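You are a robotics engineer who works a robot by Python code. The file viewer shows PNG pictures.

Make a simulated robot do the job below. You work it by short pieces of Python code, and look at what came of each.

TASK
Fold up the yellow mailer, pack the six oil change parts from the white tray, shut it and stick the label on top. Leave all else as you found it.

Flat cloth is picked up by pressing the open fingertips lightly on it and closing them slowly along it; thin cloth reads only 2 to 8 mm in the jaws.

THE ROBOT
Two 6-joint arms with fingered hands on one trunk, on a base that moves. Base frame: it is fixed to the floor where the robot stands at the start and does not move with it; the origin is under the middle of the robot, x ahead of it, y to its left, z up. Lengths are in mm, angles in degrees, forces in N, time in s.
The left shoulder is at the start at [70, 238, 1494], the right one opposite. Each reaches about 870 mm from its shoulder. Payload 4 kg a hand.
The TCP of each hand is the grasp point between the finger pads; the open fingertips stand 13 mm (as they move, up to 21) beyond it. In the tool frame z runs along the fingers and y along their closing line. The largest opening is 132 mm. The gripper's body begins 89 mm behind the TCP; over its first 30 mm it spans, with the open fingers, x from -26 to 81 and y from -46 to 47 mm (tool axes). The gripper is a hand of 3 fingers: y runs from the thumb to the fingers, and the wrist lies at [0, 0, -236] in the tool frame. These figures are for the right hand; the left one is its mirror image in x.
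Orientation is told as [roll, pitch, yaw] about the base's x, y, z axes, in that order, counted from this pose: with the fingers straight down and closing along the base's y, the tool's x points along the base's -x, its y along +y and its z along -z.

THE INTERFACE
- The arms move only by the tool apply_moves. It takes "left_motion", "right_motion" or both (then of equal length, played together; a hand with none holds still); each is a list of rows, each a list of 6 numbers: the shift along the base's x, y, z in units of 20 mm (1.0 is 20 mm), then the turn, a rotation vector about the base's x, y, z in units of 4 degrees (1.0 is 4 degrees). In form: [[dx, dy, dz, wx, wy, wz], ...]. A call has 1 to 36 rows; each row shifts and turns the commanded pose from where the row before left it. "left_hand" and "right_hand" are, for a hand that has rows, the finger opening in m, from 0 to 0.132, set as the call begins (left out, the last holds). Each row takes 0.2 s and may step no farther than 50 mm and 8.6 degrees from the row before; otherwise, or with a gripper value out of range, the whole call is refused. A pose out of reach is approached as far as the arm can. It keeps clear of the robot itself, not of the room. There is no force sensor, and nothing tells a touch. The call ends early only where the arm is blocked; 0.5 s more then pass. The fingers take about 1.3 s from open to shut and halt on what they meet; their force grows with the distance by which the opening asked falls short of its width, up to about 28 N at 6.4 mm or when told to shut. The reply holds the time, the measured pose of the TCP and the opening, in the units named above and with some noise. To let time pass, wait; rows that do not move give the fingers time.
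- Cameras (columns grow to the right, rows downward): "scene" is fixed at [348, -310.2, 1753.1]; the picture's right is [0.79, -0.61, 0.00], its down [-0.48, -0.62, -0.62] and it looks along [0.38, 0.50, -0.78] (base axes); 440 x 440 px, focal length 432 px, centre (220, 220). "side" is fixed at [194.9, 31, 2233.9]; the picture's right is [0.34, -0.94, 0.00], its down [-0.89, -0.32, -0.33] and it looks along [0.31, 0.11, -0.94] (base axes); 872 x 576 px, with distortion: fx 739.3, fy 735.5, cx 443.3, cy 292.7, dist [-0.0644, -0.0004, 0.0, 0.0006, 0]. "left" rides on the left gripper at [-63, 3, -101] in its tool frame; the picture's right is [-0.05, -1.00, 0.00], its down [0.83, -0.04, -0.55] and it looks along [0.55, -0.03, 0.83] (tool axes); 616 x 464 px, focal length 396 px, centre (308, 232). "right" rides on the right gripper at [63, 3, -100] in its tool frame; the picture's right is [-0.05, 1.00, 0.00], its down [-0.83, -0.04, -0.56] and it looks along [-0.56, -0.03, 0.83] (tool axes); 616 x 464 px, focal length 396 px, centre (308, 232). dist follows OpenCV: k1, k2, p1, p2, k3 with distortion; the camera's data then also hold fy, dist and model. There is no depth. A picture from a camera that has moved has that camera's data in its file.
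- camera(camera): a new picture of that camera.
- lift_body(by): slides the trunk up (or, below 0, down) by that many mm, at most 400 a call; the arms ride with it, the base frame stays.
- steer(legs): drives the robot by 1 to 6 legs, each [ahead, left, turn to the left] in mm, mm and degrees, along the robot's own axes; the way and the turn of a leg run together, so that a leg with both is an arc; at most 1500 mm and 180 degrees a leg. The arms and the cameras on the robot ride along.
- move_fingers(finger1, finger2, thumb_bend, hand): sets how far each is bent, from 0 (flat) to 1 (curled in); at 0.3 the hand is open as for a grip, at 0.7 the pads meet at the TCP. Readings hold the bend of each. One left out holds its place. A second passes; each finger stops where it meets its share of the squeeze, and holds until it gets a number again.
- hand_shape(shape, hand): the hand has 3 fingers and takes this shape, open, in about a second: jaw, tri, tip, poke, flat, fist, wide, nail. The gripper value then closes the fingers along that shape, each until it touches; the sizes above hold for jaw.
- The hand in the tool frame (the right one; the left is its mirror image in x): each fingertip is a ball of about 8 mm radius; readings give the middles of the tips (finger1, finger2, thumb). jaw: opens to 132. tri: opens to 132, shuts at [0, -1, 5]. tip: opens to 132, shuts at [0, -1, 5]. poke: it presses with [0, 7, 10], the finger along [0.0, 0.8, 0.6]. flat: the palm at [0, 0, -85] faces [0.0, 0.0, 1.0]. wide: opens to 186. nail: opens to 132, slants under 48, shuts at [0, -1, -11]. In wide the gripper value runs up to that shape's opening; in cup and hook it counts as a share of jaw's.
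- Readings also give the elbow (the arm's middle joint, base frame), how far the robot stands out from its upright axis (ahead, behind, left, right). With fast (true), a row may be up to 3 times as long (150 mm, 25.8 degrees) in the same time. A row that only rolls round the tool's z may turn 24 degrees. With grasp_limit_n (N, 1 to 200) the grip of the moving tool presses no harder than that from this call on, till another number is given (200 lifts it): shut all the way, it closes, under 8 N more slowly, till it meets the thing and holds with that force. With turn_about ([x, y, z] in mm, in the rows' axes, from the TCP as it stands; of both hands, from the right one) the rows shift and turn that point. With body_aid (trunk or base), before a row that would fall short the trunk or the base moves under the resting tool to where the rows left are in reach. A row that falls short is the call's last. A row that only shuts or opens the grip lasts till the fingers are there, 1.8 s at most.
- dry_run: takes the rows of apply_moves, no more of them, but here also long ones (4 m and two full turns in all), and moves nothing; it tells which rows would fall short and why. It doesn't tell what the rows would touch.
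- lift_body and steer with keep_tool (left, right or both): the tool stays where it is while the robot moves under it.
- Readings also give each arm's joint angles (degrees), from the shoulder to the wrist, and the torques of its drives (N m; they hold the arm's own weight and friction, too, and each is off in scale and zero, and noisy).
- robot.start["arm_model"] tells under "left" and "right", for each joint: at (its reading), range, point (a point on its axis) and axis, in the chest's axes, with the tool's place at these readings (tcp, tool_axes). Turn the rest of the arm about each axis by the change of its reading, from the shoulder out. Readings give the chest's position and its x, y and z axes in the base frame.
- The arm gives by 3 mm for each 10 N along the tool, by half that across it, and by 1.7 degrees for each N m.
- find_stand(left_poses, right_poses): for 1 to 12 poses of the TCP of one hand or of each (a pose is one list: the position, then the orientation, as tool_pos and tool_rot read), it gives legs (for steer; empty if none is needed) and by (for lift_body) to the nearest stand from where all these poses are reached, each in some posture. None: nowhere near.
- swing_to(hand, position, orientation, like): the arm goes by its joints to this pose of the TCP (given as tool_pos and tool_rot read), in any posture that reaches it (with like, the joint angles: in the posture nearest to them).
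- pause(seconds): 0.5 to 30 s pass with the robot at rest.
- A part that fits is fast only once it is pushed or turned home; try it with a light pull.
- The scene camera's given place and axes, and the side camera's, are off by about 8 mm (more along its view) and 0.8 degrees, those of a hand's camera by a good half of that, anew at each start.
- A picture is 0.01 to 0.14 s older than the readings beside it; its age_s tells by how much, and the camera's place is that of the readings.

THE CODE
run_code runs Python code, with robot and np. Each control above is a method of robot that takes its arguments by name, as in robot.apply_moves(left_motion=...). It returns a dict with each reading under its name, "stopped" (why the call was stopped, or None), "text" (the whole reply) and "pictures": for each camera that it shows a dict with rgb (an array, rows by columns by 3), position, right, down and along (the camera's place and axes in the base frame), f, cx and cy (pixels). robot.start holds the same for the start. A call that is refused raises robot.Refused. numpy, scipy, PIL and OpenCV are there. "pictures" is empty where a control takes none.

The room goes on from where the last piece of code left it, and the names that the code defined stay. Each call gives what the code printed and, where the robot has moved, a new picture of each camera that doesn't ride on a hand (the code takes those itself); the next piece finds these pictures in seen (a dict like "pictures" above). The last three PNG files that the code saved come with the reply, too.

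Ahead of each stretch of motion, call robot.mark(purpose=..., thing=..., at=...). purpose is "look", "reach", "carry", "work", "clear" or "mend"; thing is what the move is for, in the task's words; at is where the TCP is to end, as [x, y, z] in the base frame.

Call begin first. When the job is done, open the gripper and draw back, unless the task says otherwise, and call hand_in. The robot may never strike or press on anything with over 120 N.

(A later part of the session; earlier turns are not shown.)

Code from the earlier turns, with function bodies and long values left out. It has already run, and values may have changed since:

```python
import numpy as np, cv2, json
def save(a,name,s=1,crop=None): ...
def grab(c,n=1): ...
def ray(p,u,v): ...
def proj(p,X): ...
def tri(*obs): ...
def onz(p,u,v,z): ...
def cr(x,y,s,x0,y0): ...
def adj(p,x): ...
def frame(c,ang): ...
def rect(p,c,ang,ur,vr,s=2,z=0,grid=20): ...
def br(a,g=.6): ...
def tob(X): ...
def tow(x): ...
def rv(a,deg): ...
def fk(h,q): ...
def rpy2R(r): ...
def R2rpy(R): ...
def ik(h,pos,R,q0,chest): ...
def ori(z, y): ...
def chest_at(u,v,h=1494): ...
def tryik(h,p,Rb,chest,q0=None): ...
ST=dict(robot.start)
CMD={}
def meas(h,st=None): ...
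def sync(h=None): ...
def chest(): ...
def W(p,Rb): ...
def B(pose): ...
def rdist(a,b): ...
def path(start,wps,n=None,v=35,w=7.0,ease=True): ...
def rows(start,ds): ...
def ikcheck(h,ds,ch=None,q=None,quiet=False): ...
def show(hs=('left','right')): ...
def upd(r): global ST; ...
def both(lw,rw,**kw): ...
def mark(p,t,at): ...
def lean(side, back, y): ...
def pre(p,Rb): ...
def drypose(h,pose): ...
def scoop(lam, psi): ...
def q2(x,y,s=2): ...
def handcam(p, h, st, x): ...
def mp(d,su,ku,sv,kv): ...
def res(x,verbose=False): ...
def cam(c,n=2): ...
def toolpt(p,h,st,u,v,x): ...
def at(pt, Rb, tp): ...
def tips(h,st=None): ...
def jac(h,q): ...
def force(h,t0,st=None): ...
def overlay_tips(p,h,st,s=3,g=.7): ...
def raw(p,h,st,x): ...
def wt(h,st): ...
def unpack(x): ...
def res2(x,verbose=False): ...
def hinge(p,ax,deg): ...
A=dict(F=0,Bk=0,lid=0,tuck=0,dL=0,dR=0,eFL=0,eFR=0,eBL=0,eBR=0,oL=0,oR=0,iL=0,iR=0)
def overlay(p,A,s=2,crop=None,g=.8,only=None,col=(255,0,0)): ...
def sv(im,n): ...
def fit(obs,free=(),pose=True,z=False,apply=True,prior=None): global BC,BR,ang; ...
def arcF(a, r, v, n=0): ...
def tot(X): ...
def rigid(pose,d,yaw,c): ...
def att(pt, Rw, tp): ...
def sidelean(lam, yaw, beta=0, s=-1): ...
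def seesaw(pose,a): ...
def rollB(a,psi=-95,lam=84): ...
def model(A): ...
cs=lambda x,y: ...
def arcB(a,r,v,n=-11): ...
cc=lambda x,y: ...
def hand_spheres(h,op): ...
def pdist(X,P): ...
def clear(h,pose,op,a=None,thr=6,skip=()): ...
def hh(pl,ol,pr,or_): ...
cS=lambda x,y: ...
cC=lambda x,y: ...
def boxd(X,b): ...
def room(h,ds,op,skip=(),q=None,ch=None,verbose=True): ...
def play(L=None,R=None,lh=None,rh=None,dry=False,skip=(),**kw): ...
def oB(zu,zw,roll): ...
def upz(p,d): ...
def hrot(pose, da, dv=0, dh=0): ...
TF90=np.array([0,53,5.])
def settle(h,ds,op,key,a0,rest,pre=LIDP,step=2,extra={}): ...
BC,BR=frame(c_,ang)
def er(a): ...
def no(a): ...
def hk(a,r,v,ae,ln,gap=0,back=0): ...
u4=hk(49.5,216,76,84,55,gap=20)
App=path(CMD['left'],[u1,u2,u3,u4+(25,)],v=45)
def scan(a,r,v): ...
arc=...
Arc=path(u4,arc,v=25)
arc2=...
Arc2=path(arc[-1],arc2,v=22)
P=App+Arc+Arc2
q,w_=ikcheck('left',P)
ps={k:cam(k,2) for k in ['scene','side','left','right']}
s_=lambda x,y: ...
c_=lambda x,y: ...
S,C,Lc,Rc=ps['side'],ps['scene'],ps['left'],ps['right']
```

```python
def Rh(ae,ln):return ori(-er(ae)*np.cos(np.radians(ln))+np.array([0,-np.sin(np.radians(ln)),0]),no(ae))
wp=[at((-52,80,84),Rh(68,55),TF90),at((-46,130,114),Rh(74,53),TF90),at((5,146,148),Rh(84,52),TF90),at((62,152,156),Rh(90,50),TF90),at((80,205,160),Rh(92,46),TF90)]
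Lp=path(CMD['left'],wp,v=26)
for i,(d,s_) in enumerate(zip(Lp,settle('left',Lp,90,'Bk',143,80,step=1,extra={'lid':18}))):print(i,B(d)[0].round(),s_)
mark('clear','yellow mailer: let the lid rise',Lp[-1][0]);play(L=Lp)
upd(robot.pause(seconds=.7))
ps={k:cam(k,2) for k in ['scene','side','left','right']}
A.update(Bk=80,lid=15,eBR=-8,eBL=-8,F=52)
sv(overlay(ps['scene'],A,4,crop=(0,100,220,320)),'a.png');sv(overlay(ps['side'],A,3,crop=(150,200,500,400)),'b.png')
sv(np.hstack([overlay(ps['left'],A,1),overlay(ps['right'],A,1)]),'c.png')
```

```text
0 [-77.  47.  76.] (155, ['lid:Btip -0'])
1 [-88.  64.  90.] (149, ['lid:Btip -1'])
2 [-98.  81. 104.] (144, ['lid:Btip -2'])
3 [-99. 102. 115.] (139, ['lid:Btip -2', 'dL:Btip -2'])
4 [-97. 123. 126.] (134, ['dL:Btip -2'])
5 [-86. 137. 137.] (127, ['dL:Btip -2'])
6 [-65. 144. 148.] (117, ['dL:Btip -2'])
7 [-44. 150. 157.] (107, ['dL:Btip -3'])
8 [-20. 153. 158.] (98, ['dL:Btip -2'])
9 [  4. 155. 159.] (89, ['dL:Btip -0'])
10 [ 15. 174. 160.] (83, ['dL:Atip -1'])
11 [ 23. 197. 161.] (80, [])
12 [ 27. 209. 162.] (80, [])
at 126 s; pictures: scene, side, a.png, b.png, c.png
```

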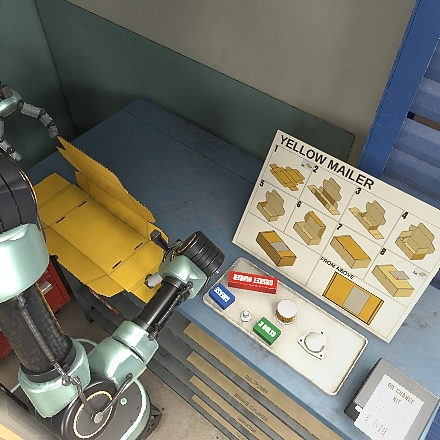

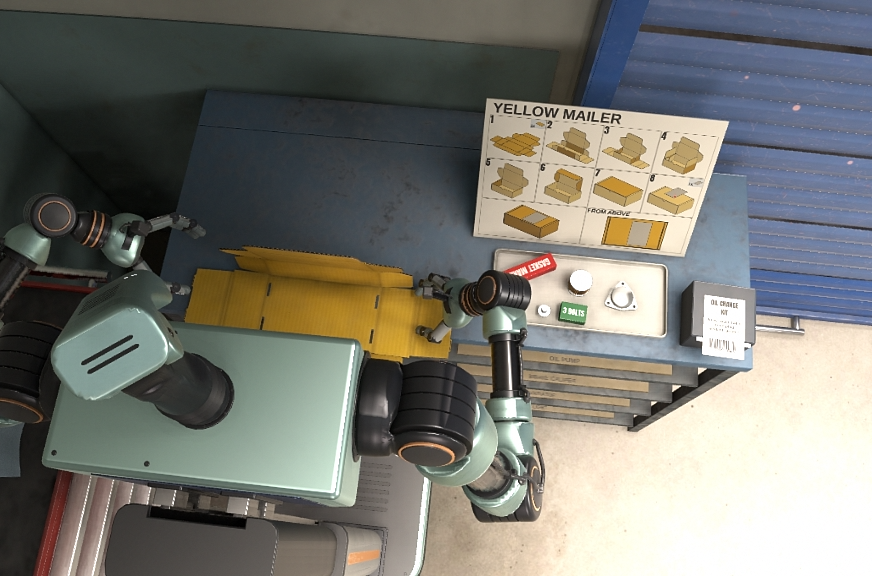

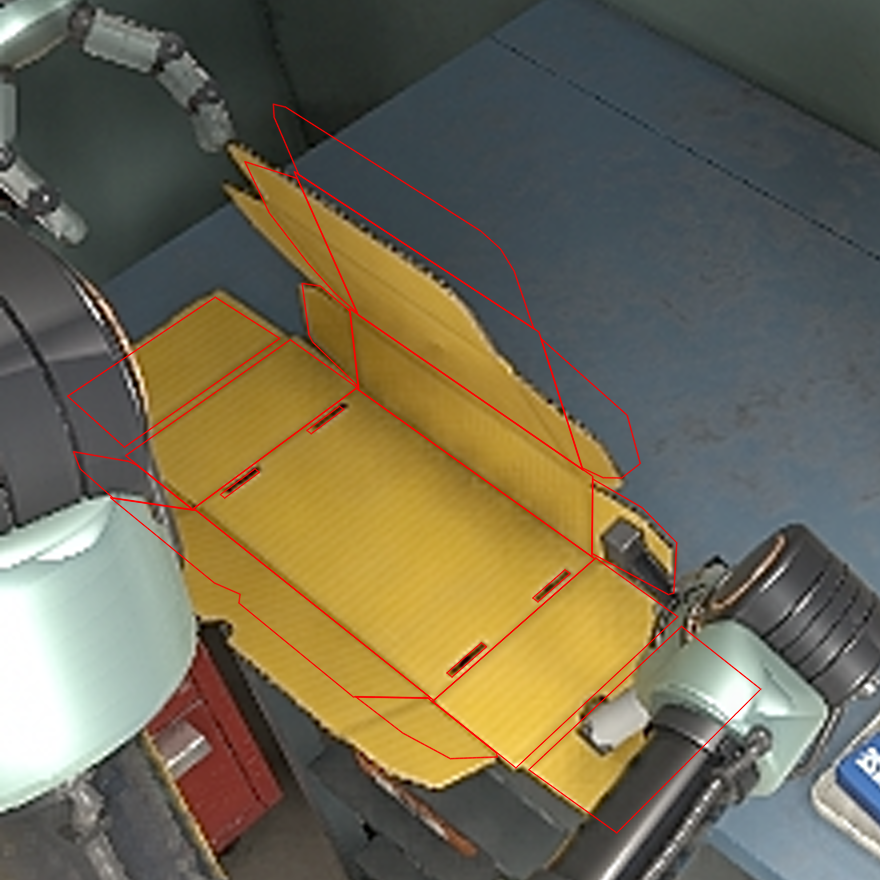

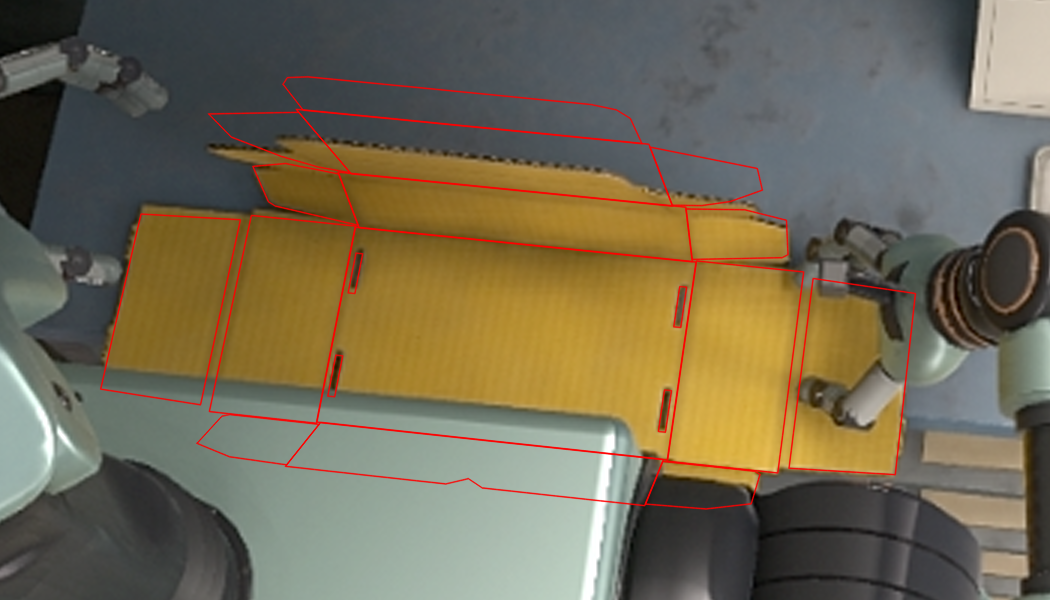

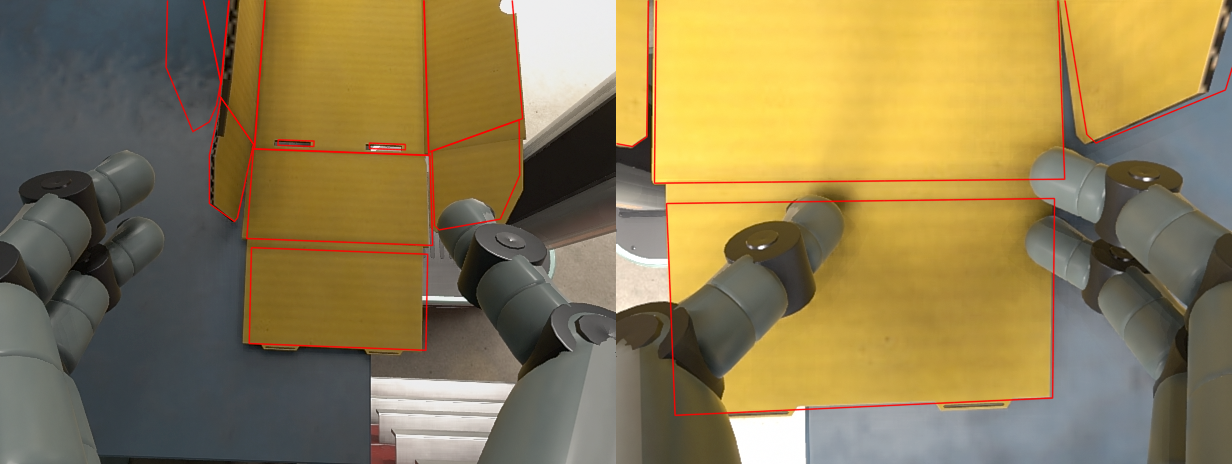

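```python
s_=lambda x,y:cr(x,y,3,150,200);c_=lambda x,y:cr(x,y,4,0,100)
S,C,Lc,Rc=ps['side'],ps['scene'],ps['left'],ps['right']
A.update(lid=30,F=35)
fit([(S,'base',(35.1,106.7),s_(356,270)),(S,'base',(-35.1,106.7),s_(336,371)),(S,'base',(35.1,-106.7),s_(680,305)),(S,'base',(-35.1,-106.7),s_(665,410)),
(C,'base',(35.1,106.7),c_(329,416)),(C,'base',(-35.1,106.7),c_(241,481)),(C,'base',(35.1,-106.7),c_(552,585)),(C,'base',(-35.1,-106.7),c_(467,660)),
(S,'dL',(237.6,162),s_(209,148)),(C,'dL',(237.6,162),c_(224,185)),(C,'eFR',(-117.7,-172.4),c_(438,788)),(C,'F',(-125.4,0),c_(230,626)),
(Rc,'eBR',(73.5,-172.4),(1089-616,141)),(Rc,'eBR',(117.7,-172.4),(1202-616,94)),(Lc,'eBL',(71,171),(236,221)),(Lc,'eBL',(117.7,172.4),(213,206)),(Lc,'eFL',(-117.7,172.4),(500,222)),(Lc,'F',(-136.2,110.3),(524,140)),(S,'eBL',(117.7,172.4),s_(255,167)),(Lc,'Bk',(136.2,110.3),(221,136))],free=('Bk','lid','eBR','eBL','F'))
print(tot(BC))
sv(overlay(ps['scene'],A,4,crop=(0,100,220,320)),'a.png');sv(overlay(ps['side'],A,3,crop=(150,200,500,400)),'b.png')
sv(overlay(ps['left'],A,2),'c.png')
```

```text
base (35.1, 106.7) [ 0.1 -1.3]; base (-35.1, 106.7) [-0.4 -0.9]; base (35.1, -106.7) [ 0.  -0.6]; base (-35.1, -106.7) [-0.5 -0.9]; base (35.1, 106.7) [ 0.4 -0.2]; base (-35.1, 106.7) [ 0.9 -0.8]; base (35.1, -106.7) [ 0.4 -0.5]; base (-35.1, -106.7) [ 0.2 -1. ]; dL (237.6, 162) [-2.1 -0.2]; dL (237.6, 162) [-1.3 -0.7]; eFR (-117.7, -172.4) [-0.6  0.3]; F (-125.4, 0) [-0.3  0.2]; eBR (73.5, -172.4) [-0.6  3. ]; eBR (117.7, -172.4) [ 0.4 -3.8]; eBL (71, 171) [-1.5 -1.3]; eBL (117.7, 172.4) [ 0.7 -3.4]; eFL (-117.7, 172.4) [0.8 6.4]; F (-136.2, 110.3) [ 1.4 -0.7]; eBL (117.7, 172.4) [-1.5  0.9]; Bk (136.2, 110.3) [ -0.3 -41.9]; 
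shift [ 3.4  0.4 -0.7 -0. ] {'Bk': 84.7, 'lid': 21.7, 'eBR': -4.3, 'eBL': -3.7, 'F': 25.7}
[-145.2   -0.8    0. ]
at 126 s; pictures: a.png, b.png, c.png
```

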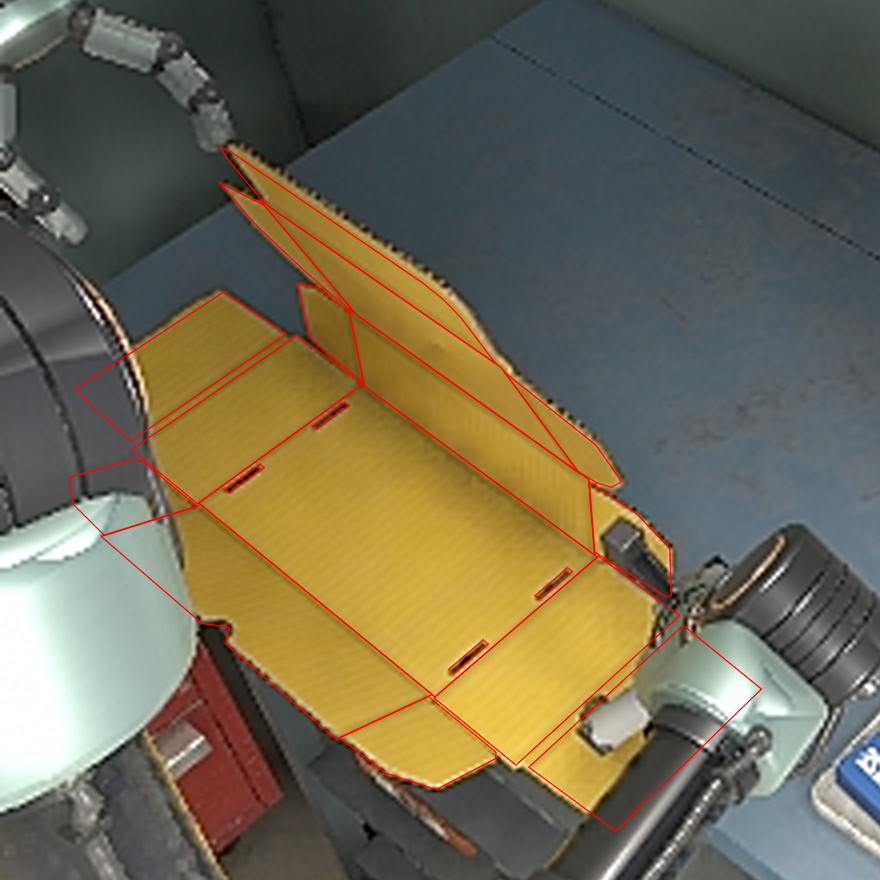

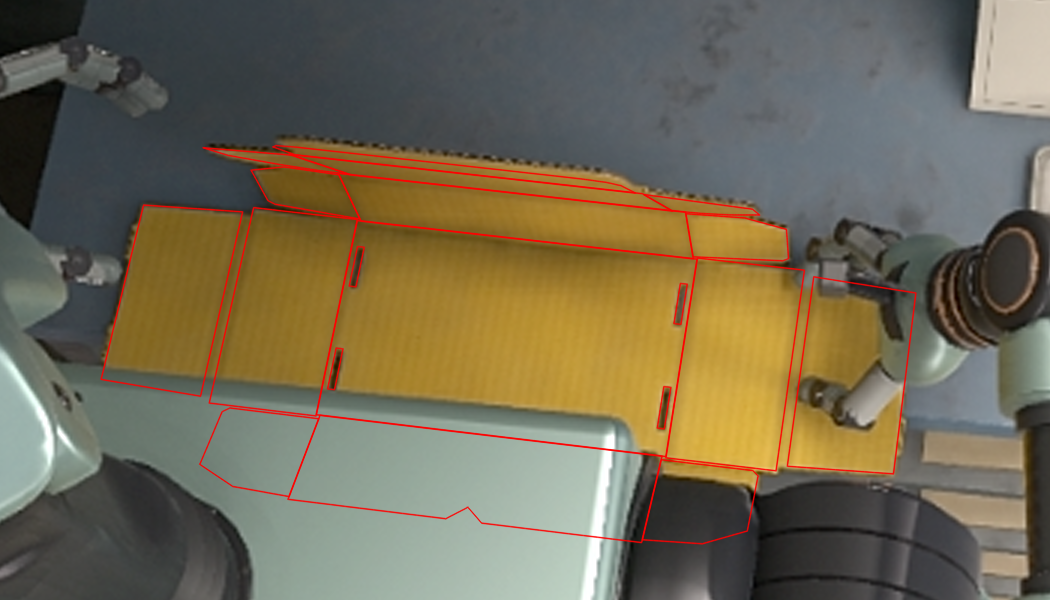

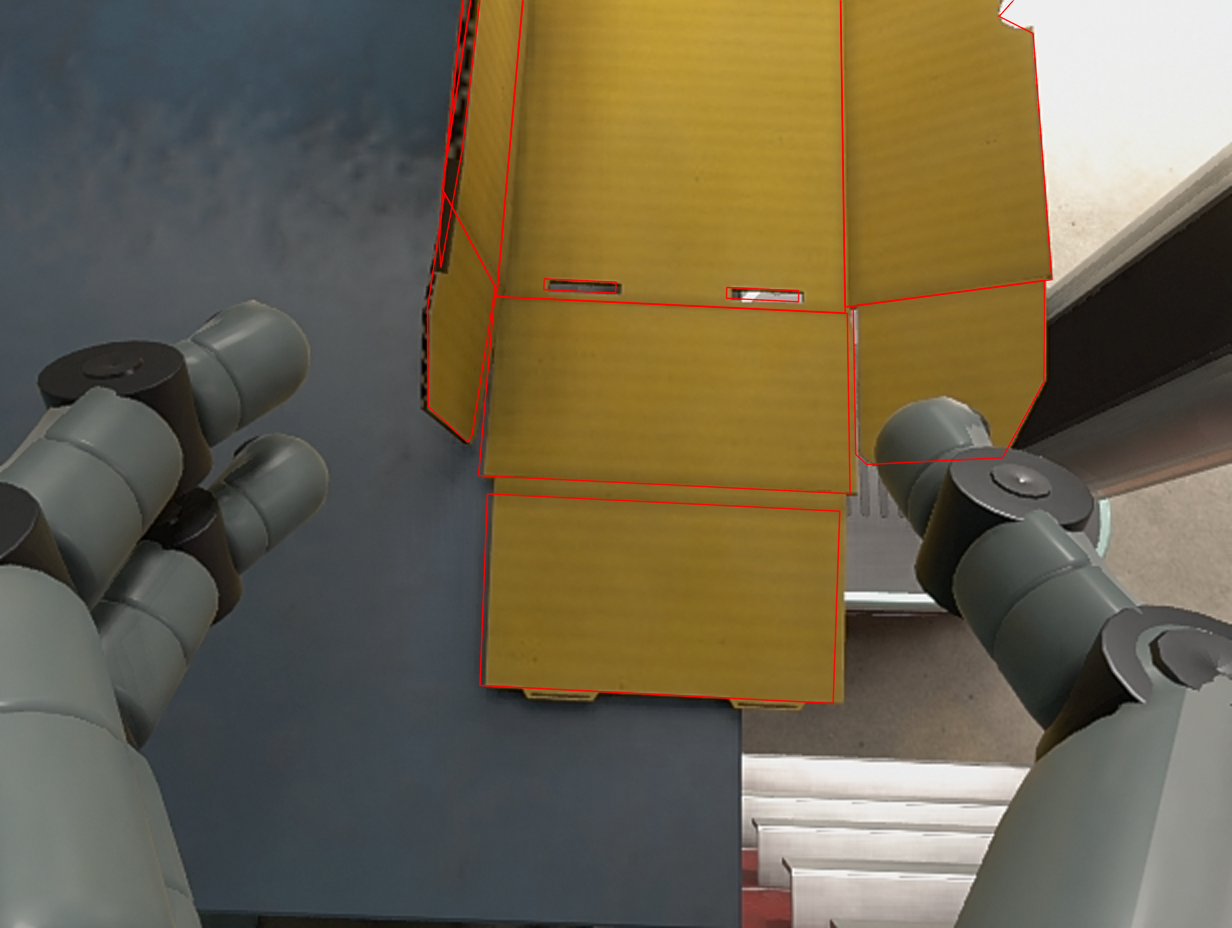

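```python
def mind(h,pose,op,a,skip=(),tipsok=('base',)):
    S_,nm=hand_spheres(h,op);p,R=B(pose);X=S_[:,:3]@R.T+p;M,T=model({**A,**a});best=(1e9,'')
    for k,P in M.items():
        if k[0]=='s' or k in skip:continue
        d=pdist(X,P-T[k][:3,2]*1.0)-S_[:,3]-1
        if k in tipsok:d=np.where(['tip' in n or n[1:]=='2' for n in nm],99,d)
        i=d.argmin()
        if d[i]<best[0]:best=(d[i],k+':'+nm[i])
    return best
def rollz(R,deg):return R@rv((0,0,1),deg)
def lowpose(h,R,op,u,v,dz=0):
    S_,nm=hand_spheres(h,op);Z=(S_[:,:3]@R.T)[:,2]-S_[:,3];i=Z.argmin()
    return at((u,v,S_[i,3]+dz),R,S_[i,:3]),nm[i]
res=[]
for ln in(38,45,52):
  for bk in(5,12,20):
    for ro in(0,15,30,45,60):
      for u in(20,30,40):
        R=rollz(lean(-ln,bk,(0,1,0)),ro);d,n=lowpose('right',R,0,u,-35)
        c=min(mind('right',d,0,{'F':f}) for f in(100,125,146))
        res.append((round(c[0],1),c[1],ln,bk,ro,u,n,R[:,1].round(2),d))
res.sort(key=lambda x:-x[0])
for r in res[:14]:
    q,e,m=ik('right',r[-1][0],r[-1][1],ST['right_joint angles'],chest());print(r[:-1],round(e),round(m),q.round())
```

```text
(np.float64(5.0), 'dR:fore', 52, 12, 30, 30, 'Ttip', array([0.3, 0.5, 0.8])) 0 2 [-15.  -7.   0. 103.  45. -81. -72.]
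(np.float64(4.9), 'Bk:Btip', 45, 20, 30, 40, 'Ttip', array([0.3, 0.6, 0.7])) 14 0 [-18.  -9.   0. 106.  40. -76. -77.]
(np.float64(4.8), 'dR:fore', 45, 12, 15, 30, 'Ttip', array([0.1, 0.7, 0.7])) 12 0 [-16.  -9.   0. 105.  38. -82. -85.]
(np.float64(4.6), 'dR:fore', 38, 12, 15, 30, 'Ttip', array([0.1, 0.8, 0.6])) 29 0 [-16.  -9.   0. 107.  35. -83. -84.]
(np.float64(4.5), 'Bk:Btip', 38, 20, 30, 40, 'Ttip', array([0.3, 0.7, 0.7])) 32 0 [-18.  -9.   0. 108.  36. -76. -76.]
(np.float64(4.0), 'F:cam', 52, 20, 30, 40, 'Ttip', array([0.2, 0.6, 0.8])) 0 1 [-18.  -8.   0. 104.  45. -76. -79.]
(np.float64(3.4), 'F:T0', 38, 12, 15, 20, 'Ttip', array([0.1, 0.8, 0.6])) 30 0 [-18.  -9.   0. 108.  35. -83. -84.]
(np.float64(3.3), 'dR:fore', 52, 5, 15, 20, 'Ttip', array([0.2, 0.6, 0.8])) 0 2 [-14.  -7.   0. 102.  45. -86. -81.]
(np.float64(3.1), 'F:T0', 45, 12, 15, 20, 'Ttip', array([0.1, 0.7, 0.7])) 13 0 [-18.  -9.   0. 107.  39. -82. -86.]
(np.float64(2.8), 'dR:fore', 45, 12, 30, 30, 'Ttip', array([0.4, 0.6, 0.7])) 11 0 [-16.  -9.   0. 105.  38. -82. -70.]
(np.float64(2.4), 'dR:fore', 38, 12, 30, 30, 'Ttip', array([0.4, 0.7, 0.6])) 28 0 [-16.  -9.   0. 106.  35. -83. -69.]
(np.float64(1.3), 'F:cam', 52, 20, 30, 30, 'Ttip', array([0.2, 0.6, 0.8])) 0 1 [-19.  -9.   0. 105.  45. -76. -80.]
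(np.float64(1.2), 'F:cam', 38, 20, 15, 30, 'Ttip', array([0.1, 0.8, 0.6])) 34 0 [-20.  -9.   0. 109.  37. -76. -91.]
(np.float64(1.1), 'F:T0', 52, 5, 30, 20, 'Ttip', array([0.4, 0.5, 0.7])) 0 2 [-14.  -7.   0. 101.  45. -85. -66.]
at 126 s; pictures: none, as the robot has not moved
```

```python
res=[]
for v in(-55,-70):
 for ln in(42,48,54):
  for bk in(8,14,20):
    for ro in(10,25,40):
      for u in(24,30,36):
        R=rollz(lean(-ln,bk,(0,1,0)),ro);d,n=lowpose('right',R,0,u,v)
        c=min(mind('right',d,0,{'F':f}) for f in(100,112,125,136,146))
        res.append((round(float(c[0]),1),c[1],v,ln,bk,ro,u,n,d))
res.sort(key=lambda x:-x[0])
for r in res[:16]:
    q,e,m=ik('right',r[-1][0],r[-1][1],ST['right_joint angles'],chest());print(r[:-1],round(e),round(m),q.round())
print(tob(chest()[0]))
```

```text
(10.3, 'eFR:T0', -70, 42, 14, 25, 30, 'Ttip') 0 1 [-18.  -8.   0. 110.  35. -82. -74.]
(8.7, 'dR:fore', -55, 42, 14, 25, 30, 'Ttip') 6 0 [-18.  -9.   0. 109.  34. -82. -75.]
(7.7, 'base:T1', -55, 48, 14, 25, 30, 'Ttip') 0 3 [-17.  -6.   0. 106.  42. -80. -76.]
(7.7, 'base:T1', -70, 48, 14, 25, 30, 'Ttip') 0 6 [-17.  -3.   0. 107.  45. -80. -75.]
(7.6, 'dR:fore', -70, 48, 8, 10, 30, 'Ttip') 0 7 [-15.  -3.   0. 105.  45. -84. -85.]
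(7.1, 'dR:palm', -70, 48, 8, 25, 24, 'Ttip') 0 7 [-15.  -3.   0. 105.  46. -84. -70.]
(6.7, 'dR:B0', -70, 48, 14, 25, 36, 'Ttip') 0 6 [-16.  -3.   0. 106.  45. -80. -75.]
(6.5, 'eFR:cam', -70, 48, 8, 10, 24, 'Ttip') 0 7 [-16.  -3.   0. 106.  45. -84. -85.]
(5.9, 'lid:B1', -70, 48, 20, 40, 36, 'Ttip') 0 6 [-19.  -4.   0. 108.  45. -75. -66.]
(5.8, 'eFR:T0', -70, 42, 20, 40, 36, 'Ttip') 0 1 [-20.  -9.   0. 111.  34. -76. -64.]
(5.5, 'eFR:T0', -55, 48, 20, 40, 36, 'Ttip') 0 2 [-19.  -7.   0. 107.  42. -76. -67.]
(5.3, 'eFR:T0', -70, 48, 14, 25, 24, 'Ttip') 0 6 [-18.  -3.   0. 107.  45. -80. -76.]
(5.2, 'dR:fore', -70, 42, 8, 10, 24, 'Ttip') 0 2 [-16.  -7.   0. 109.  35. -87. -84.]
(5.1, 'dR:fore', -55, 48, 14, 25, 36, 'Ttip') 0 3 [-16.  -6.   0. 106.  42. -80. -76.]
(5.0, 'F:cam', -55, 42, 20, 25, 30, 'Ttip') 10 0 [-21.  -9.   0. 110.  36. -76. -81.]
(5.0, 'dR:fore', -70, 42, 14, 25, 36, 'Ttip') 0 2 [-17.  -8.   0. 109.  35. -82. -74.]
[-329.6  -23.5  522. ]
at 126 s; pictures: none, as the robot has not moved
```

```python
RH=rollz(lean(-45,14,(0,1,0)),25)
hold,_=lowpose('right',RH,0,30,-62)
r1=upz(CMD['right'],42)
r2=upz(lowpose('right',rollz(lean(-44,10,(0,1,0)),45),0,14,-120)[0],48)
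Rw=[r1+(25,),r2,upz(hold,22),upz(hold,6)+(12,)]
TLc=np.array([11.8,5.4,5.8])
def RL(ln,bk):return lean(ln,bk,(0,-1,0))
l1=W((-40,190,125),lean(42,8,(.7,-.7,0)))
l2=at((-150,75,62),RL(42,14),TLc)
l3=at((-152,45,12),RL(42,16),TLc)
Lp,Rp=both([l1,l2,l3+(25,)],Rw)
print(len(Lp));play(L=Lp,R=Rp,dry=True)
for i,(a,b) in enumerate(zip(Lp,Rp)):
    o=max(0,132-i*14);o2=max(0,55-i*9)
    print(i,clear('left',a,o,thr=10),clear('right',b,o2,thr=7))
FP=('F:','eF')
fa=[at(arcF(a,r,v,-10),RL(ln,bk),TLc) for a,r,v,ln,bk in[(35,62,42,42,16),(50,58,40,42,16),(70,57,38,42,14),(90,57,36,42,10),(110,57,36,41,6),(128,57,36,40,2),(140,57,36,40,0)]]
Fp=path(l3,fa,v=14)
play(L=Fp,dry=True) if 0 else ikcheck('left',Fp,q=ikcheck('left',Lp,quiet=True)[0])
for d,s_ in zip(Fp,settle('left',Fp,0,'F',26,26,pre=FP,step=1)):print(B(d)[0].round(),s_,round(hh(d,0,hold,0)),[c for c in clear('left',d,0,{'F':s_[0]},thr=12) if c[:2] not in FP])
```

```text
18
left room {}
right room {}
left rows 18 ik err 0.0 margin 7 maxstep 12 end q [ -53.   -3.    0.  125.   44.  -67. -116.] []
right rows 18 ik err 0.0 margin 2 maxstep 7 end q [-18.  -7.   0. 109.  38. -82. -75.] []
every row is in reach

0 [] ['iR:Ttip 4', 'table:Ttip 6']
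1 [] []
2 ['dL:Atip 7'] []
3 [] []
4 [] []
5 [] []
6 [] []
7 [] []
8 [] ['dR:B0 4']
9 [] ['dR:B0 0']
10 [] ['dR:B0 -1']
11 [] ['dR:B0 -1']
12 [] ['lid:B1 7', 'dR:B0 1']
13 [] ['lid:B0 5', 'dR:B0 2']
14 [] ['lid:B0 5', 'dR:B0 4']
15 [] ['lid:B0 7', 'dR:fore 5']
16 [] []
17 [] ['base:Ttip 6']
left rows 11 ik err 0.0 margin 2 maxstep 5 end q [-22.  -7.   0. 119.  34. -99. -89.] []
[-157.   52.   13.] (26, []) 169 []
[-145.   51.   19.] (31, ['F:B2 -0']) 160 []
[-133.   50.   26.] (46, ['F:B2 -0']) 152 []
[-123.   48.   36.] (57, ['F:B2 -0']) 144 []
[-112.   47.   44.] (68, ['F:B2 -0']) 136 []
[-100.   45.   51.] (79, ['F:B2 -1']) 126 []
[-87.  44.  56.] (91, ['F:Btip -1']) 116 []
[-73.  44.  56.] (105, ['F:Btip -0']) 106 []
[-60.  44.  54.] (119, ['F:Btip -0']) 97 []
[-47.  44.  49.] (132, ['F:Btip -1']) 88 []
[-41.  44.  45.] (141, ['F:Ttip -0']) 84 []
at 126 s; pictures: scene, side
```

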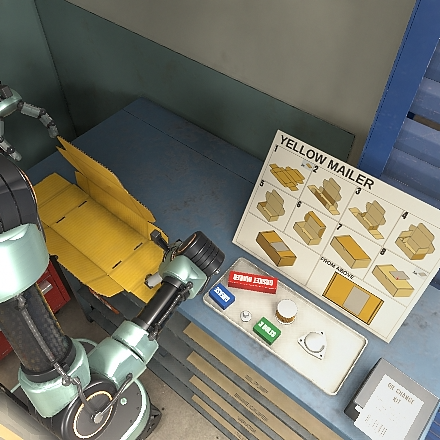

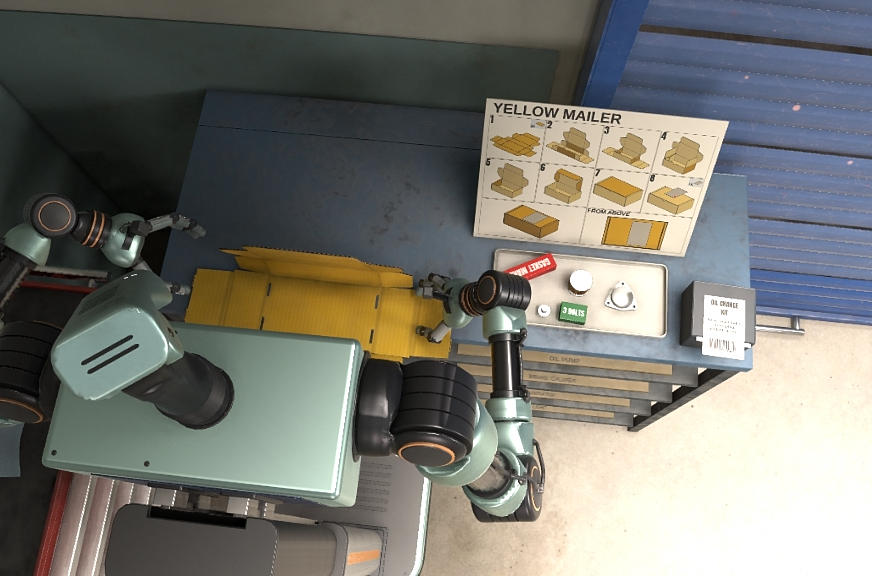

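```python
r1=upz(CMD['right'],32)
r2=upz(lowpose('right',rollz(lean(-44,16,(0,1,0)),50),0,2,-125)[0],26)
r3=upz(lowpose('right',RH,0,24,-64)[0],15)
Rw=[r1+(25,),r2,r3,upz(hold,6)+(12,)]
l0=W((5,215,150),lean(44,2,(1,-.15,0)))
Lp,Rp=both([l0,l1,l2,l3+(25,)],Rw)
for i,(a,b) in enumerate(zip(Lp,Rp)):
    c=clear('left',a,max(0,132-i*12),thr=10)+clear('right',b,max(0,55-i*8),thr=7)
    if c:print(i,c)
print(clear('left',CMD['left'],132,thr=15))
assert all(mind('right',b,max(0,55-i*8),{},skip=('iR','oR','base'))[0]>4 for i,b in enumerate(Rp[2:],2))
mark('reach','yellow mailer: front wall (left), hold the base (right)',l3[0])
upd(robot.hand_shape(shape='jaw',hand='left'))
play(L=Lp,R=Rp,lh=0,rh=0)
t0=np.array(ST['right_joint torques']);print(tips('right'),tips('left'))
mark('work','yellow mailer: hold the base down',upz(hold,-8)[0])
play(R=path(CMD['right'],[upz(hold,-8)],v=6))
show();print(force('right',t0),tips('right'))
ps={k:cam(k,2) for k in ['scene','side','left','right']}
sv(overlay(ps['scene'],A,4,crop=(0,100,220,320)),'a.png')
sv(np.hstack([overlay(ps['left'],A,1),overlay(ps['right'],A,1)]),'c.png')
```

```text
0 ['iR:Ttip 3', 'table:Ttip 5']
17 ['base:Ttip 6']
[]
[[ 24.9 -53.8  23.7]
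 [ 47.  -61.1  19.8]
 [ 36.  -59.9  22.6]] [[-179.4   30.1   20.6]
 [-155.6   33.2   23.6]
 [-159.2   70.2   -8.1]]
left box pos [-164.8   51.1   12.3] meas-cmd [-1.2 -1.8  2.7] rot dev [-0.1  0.2  0.2] w 0.0 jaw q [-54.0, -3.5, 0.0, 126.4, 43.9, -67.6, -115.9] tq [-5.17, -0.57, -0.11, 5.77, 0.55, -0.12, -0.02]
right box pos [ 33.5 -58.8  12.1] meas-cmd [2.  0.8 1.2] rot dev [ 0.5 -0.5 -0.6] w 0.1 jaw q [-18.3, -6.7, 0.0, 107.2, 39.5, -78.8, -76.2] tq [2.93, -1.59, -0.28, 4.64, 0.09, 0.31, -0.03]
[-1.3 -0.5  2.5] [[ 23.6 -51.1  12.9]
 [ 45.6 -58.4   9. ]
 [ 34.7 -57.3  11.8]]
at 137 s; pictures: scene, side, a.png, c.png
```

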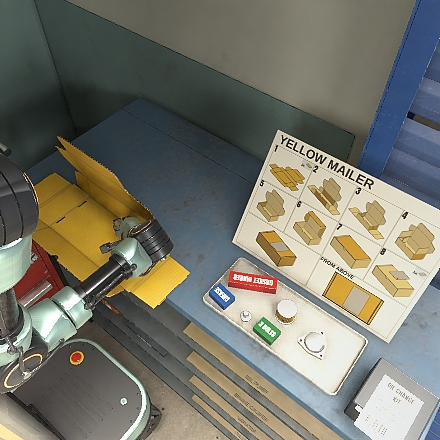

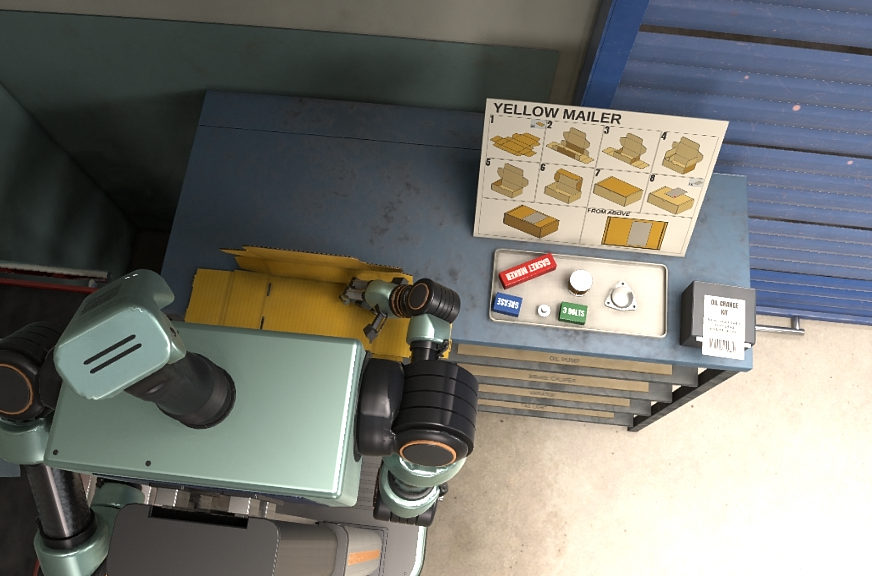

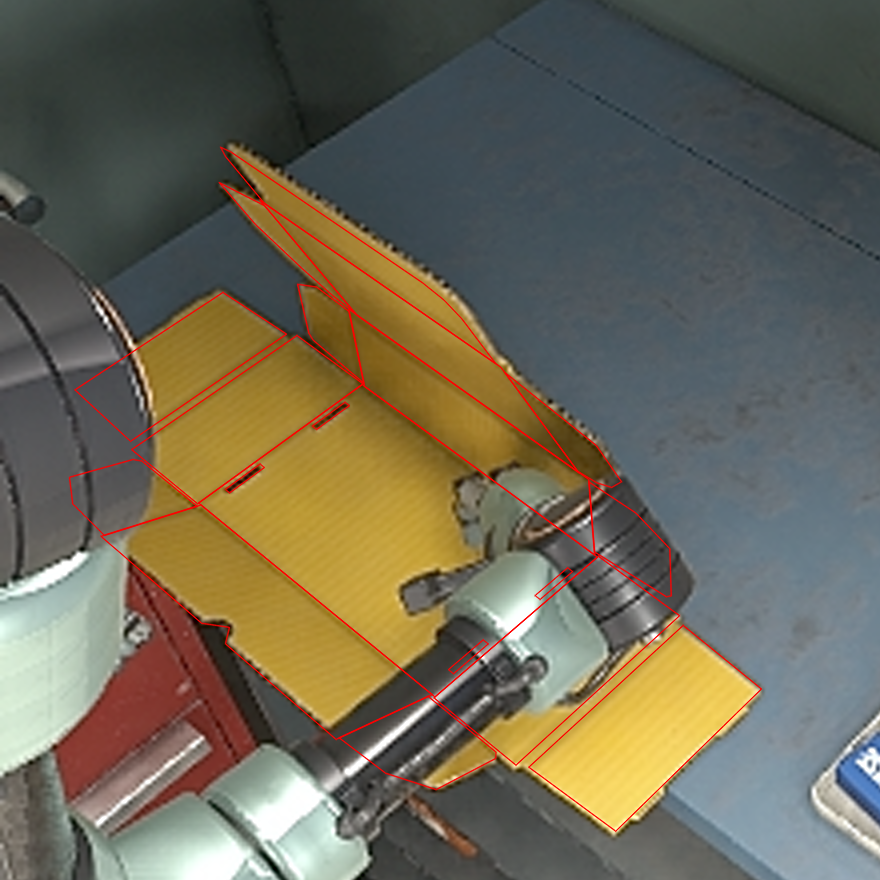

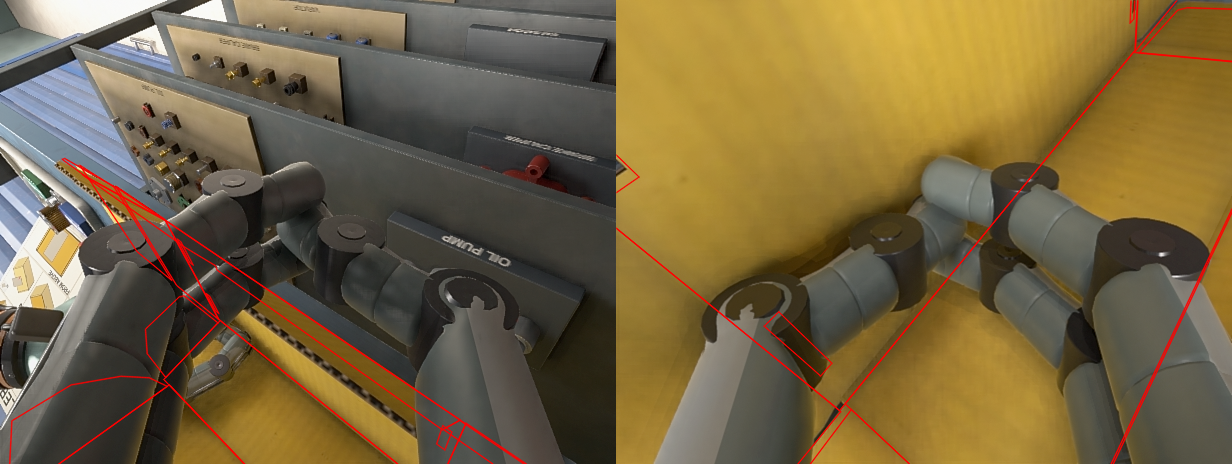

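```python
play(R=path(CMD['right'],[upz(CMD['right'],-8)],v=6))
show();print(force('right',t0),tips('right'));print(ST['left_fingertips'],ST['right_fingertips'],tips('left'))
print({k:v for k,v in ST.items() if 'bend' in k})
```

```text
left box pos [-166.1   50.9   12.6] meas-cmd [-2.5 -2.   3. ] rot dev [-0.1  0.1  0.2] w 0.0 jaw q [-54.0, -3.5, 0.0, 126.3, 44.0, -67.5, -115.9] tq [-4.93, -0.31, -0.15, 5.94, 0.54, -0.13, 0.0]
right box pos [ 32.3 -59.6   9.2] meas-cmd [0.8 0.1 6.3] rot dev [ 0.4 -0.8 -0.3] w 0.1 jaw q [-18.1, -6.6, 0.0, 106.7, 39.4, -78.6, -76.6] tq [0.05, 0.32, -0.27, 0.82, -1.47, 0.08, -0.02]
[-1.5 -1.1 12.9] [[ 23.  -48.3  11.2]
 [ 45.5 -57.9   8.2]
 [ 33.1 -57.2   9.8]]
[[-11.8, -0.2, 3.8], [11.8, 1.1, 4.4], [0.1, -2.4, 1.5]] [[12.4, 6.3, 4.8], [-12.1, 3.7, 4.3], [0.0, 2.1, 1.4]] [[-176.6   48.5    6.5]
 [-154.    47.2   13.3]
 [-165.2   51.7   10. ]]
{'left_bend': [0.73, 0.73, 0.72], 'right_bend': [0.71, 0.71, 0.7]}
at 141 s; pictures: scene, side
```

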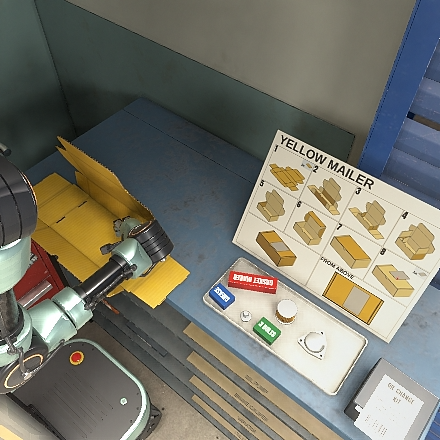

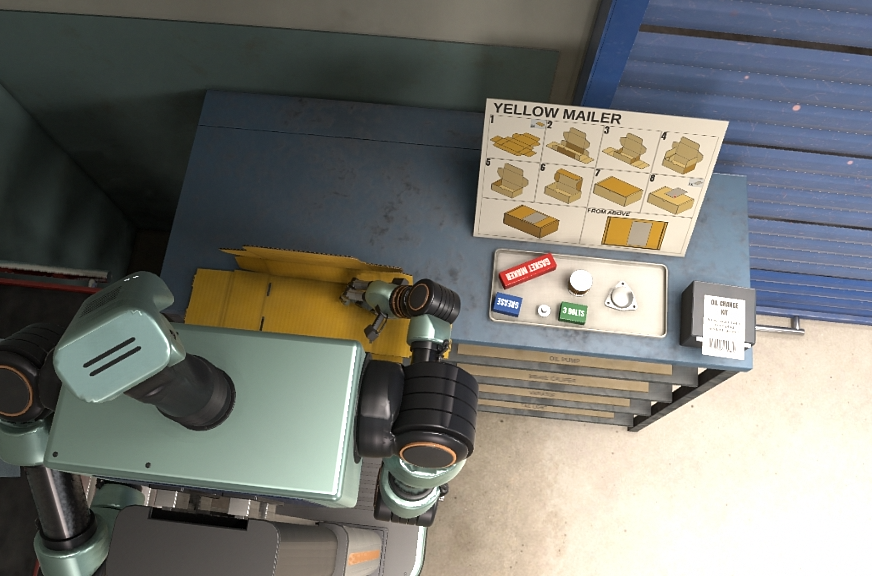

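```python
def hand_spheres(h,op):
    s=1 if h=='right' else -1;out=[]
    yt=op/2+9 if op>0.5 else 2.
    def dig(x,sg,rt,nm):
        pip=np.interp(yt,[2,8,54,75],[32,35,57,62]);dip=np.interp(yt,[2,8,54,75],[12.5,17,53,67])
        J=np.array([(x,sg*36,-90),(x,sg*pip,np.interp(yt,[8,54,75],[-42,-49,-52])),(x,sg*dip,-18.5),(x,sg*(yt if sg<0 else yt-1),(1.5 if op<=.5 and sg<0 else 4.7))]);Rr=[12,12,10.5,rt]
        for i in range(3):
            for t in np.linspace(0,1,5)[:-1]: out.append((*(J[i]*(1-t)+J[i+1]*t),Rr[i]*(1-t)+Rr[i+1]*t,nm+str(i)))
        out.append((*J[3],rt,nm+'tip'))
    dig(0,-1,9,'T');dig(12*s,1,8,'A');dig(-12*s,1,8,'B')
    for y in(-20,0,20):
        for z in(-112,-135): out.append((0,y,z,28,'palm'))
    for z in(-165,-195): out.append((0,0,z,40,'fore'))
    out.append((0,0,-236,52,'wrist'));out.append((68*s,3,-103,17,'cam'));out.append((46*s,3,-118,12,'cam'))
    return np.array([o_[:4] for o_ in out],float),[o_[4] for o_ in out]
TLc=np.array([11.8,1,4.4])
fa=[at(arcF(a,r,v,-10),RL(ln,bk),TLc) for a,r,v,ln,bk in[(35,62,44,42,16),(50,57,42,42,16),(70,55,40,42,14),(90,55,38,42,10),(110,55,38,42,6),(128,55,38,42,2),(138,55,38,42,0),(145,55,38,42,0)]]
fa[-1]=fa[-1]+(6,)
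Fp=path(CMD['left'],fa,v=13)
print([(s_[0],s_[1]) for s_ in settle('left',Fp,0,'F',26,26,pre=FP,step=1)])
tl0=np.array(ST['left_joint torques'])
mark('work','yellow mailer: overfold the front wall',fa[-1][0])
play(L=Fp,R=path(CMD['right'],[upz(CMD['right'],-3)],v=6))
show();print(force('right',t0),tips('left'))
ps={k:cam(k,2) for k in ['scene','side','left','right']}
A['F']=143
sv(overlay(ps['scene'],A,4,crop=(0,100,220,320)),'a.png');sv(overlay(ps['side'],A,3,crop=(150,200,500,400)),'b.png')
sv(np.hstack([overlay(ps['left'],A,1),overlay(ps['right'],A,1)]),'c.png')
```

```text
[(26, []), (28, ['F:B2 -0']), (42, ['F:B2 -1']), (53, ['F:B2 -1']), (63, ['F:B2 -1']), (73, ['F:B2 -1']), (84, ['F:B2 -0']), (96, ['F:Btip -0']), (109, ['F:Btip -0']), (122, ['F:Btip -0']), (135, ['F:Btip -0']), (143, ['F:Btip -0']), (146, ['F:Btip -0'])]
left box pos [-43.9  42.4  46.2] meas-cmd [-4.7  0.7  3.9] rot dev [-0.1  0.1  0.3] w 0.0 jaw q [-22.4, -5.8, 0.0, 119.0, 37.0, -97.6, -88.5] tq [3.39, -0.95, -0.1, 5.86, 0.03, 1.42, 0.03]
right box pos [ 34.  -59.6   8.4] meas-cmd [2.6 0.1 8.5] rot dev [ 0.  -1.1 -0.6] w 0.1 jaw q [-18.1, -6.8, 0.0, 106.6, 38.9, -78.2, -76.7] tq [-2.27, 0.37, -0.22, -1.76, -2.11, -0.6, -0.1]
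[-0.  -3.5 18.9] [[-55.7  39.9  43.3]
 [-32.4  40.7  44.3]
 [-43.8  43.1  43.5]]
at 150 s; pictures: scene, side, a.png, b.png, c.png
```

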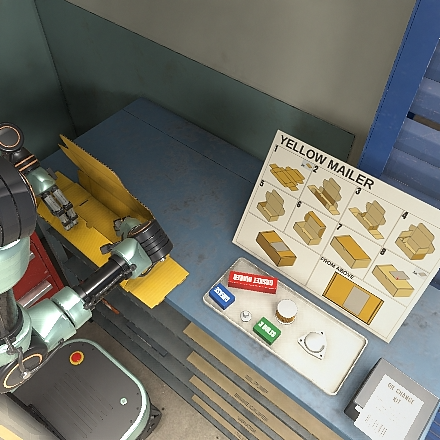

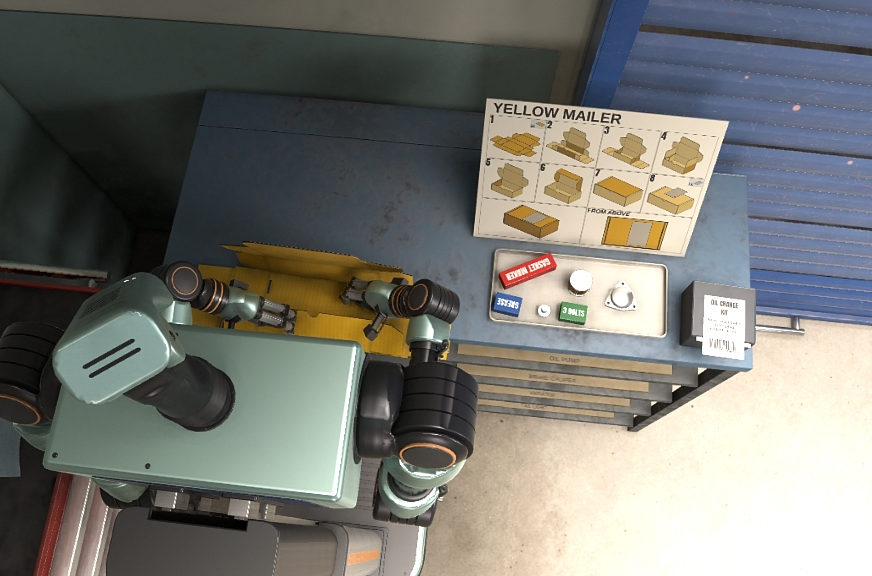

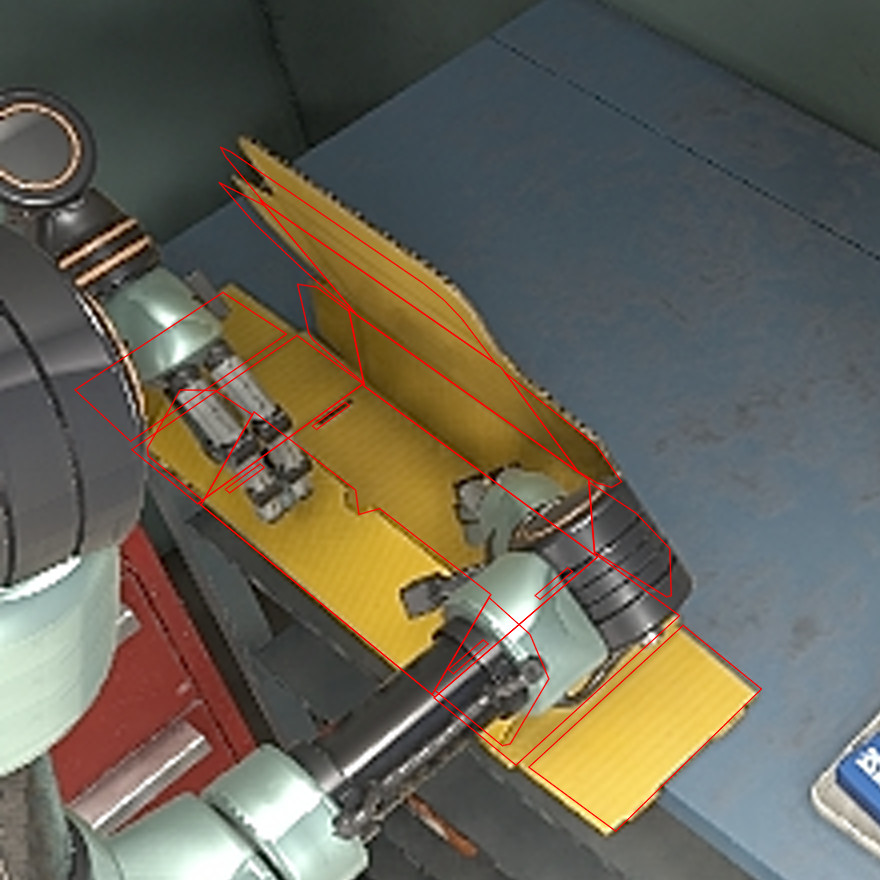

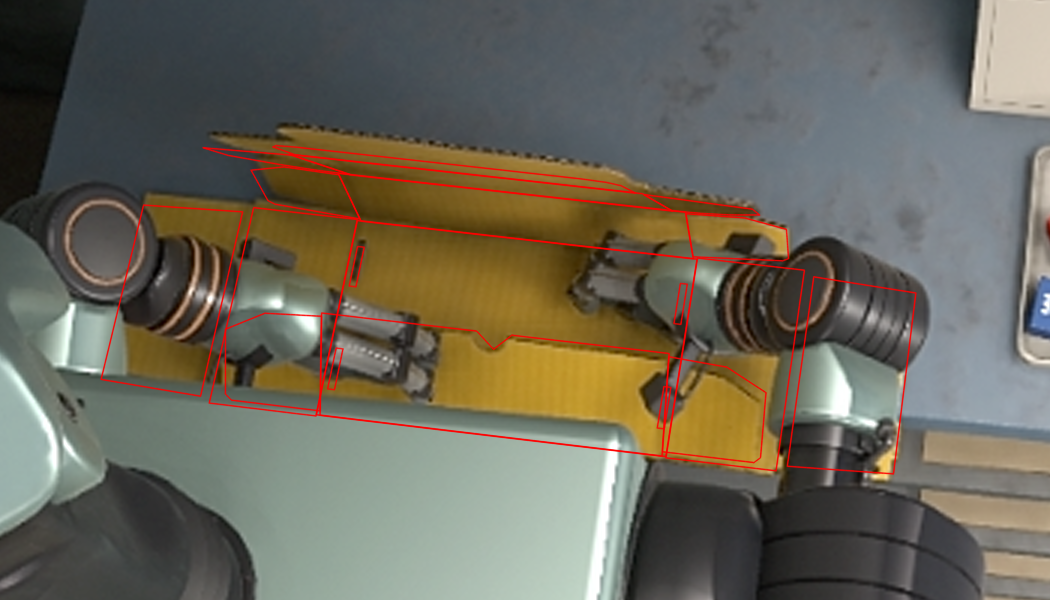

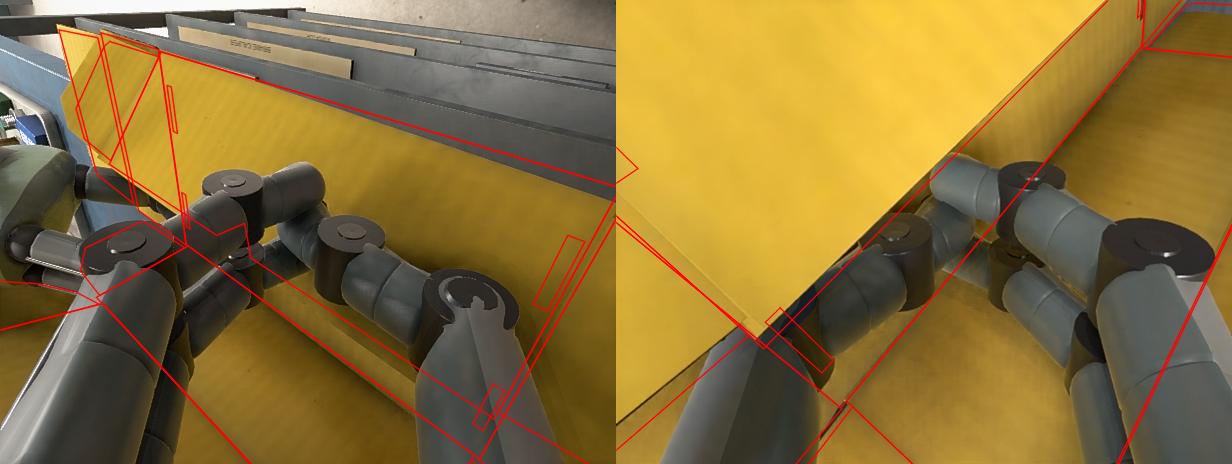

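```python
tl1=np.array(ST['left_joint torques'])
p=(CMD['left'][0]+BR@[3,0,-7],CMD['left'][1])
mark('work','yellow mailer: press the front wall crease',p[0])
play(L=path(CMD['left'],[p],v=4))
upd(robot.pause(seconds=2))
show();print('extra',force('left',tl1),tips('left'))
ps={k:cam(k,2) for k in ['scene','side','left','right']}
sv(overlay(ps['scene'],A,4,crop=(0,100,220,320)),'a.png');sv(overlay(ps['side'],A,3,crop=(150,200,500,400)),'b.png')
sv(np.hstack([overlay(ps['left'],A,1),overlay(ps['right'],A,1)]),'c.png')
```

```text
left box pos [-41.3  43.3  43.2] meas-cmd [-5.1  1.6  7.9] rot dev [-0.2 -0.2  0.1] w 0.0 jaw q [-22.0, -5.3, 0.0, 118.0, 37.4, -96.9, -88.8] tq [3.08, -1.8, -0.09, 3.5, -0.57, 2.23, 0.08]
right box pos [ 33.9 -59.5   8.4] meas-cmd [2.5 0.1 8.5] rot dev [ 0.  -1.2 -0.5] w 0.1 jaw q [-17.9, -6.7, 0.0, 106.4, 39.0, -78.2, -76.8] tq [-2.97, 0.02, -0.24, -1.09, -1.59, -1.05, -0.03]
extra [-3.7  5.3  9.3] [[-53.8  38.3  40.9]
 [-28.1  38.9  41.2]
 [-41.4  44.7  38.5]]
at 159 s; pictures: scene, side, a.png, b.png, c.png
```

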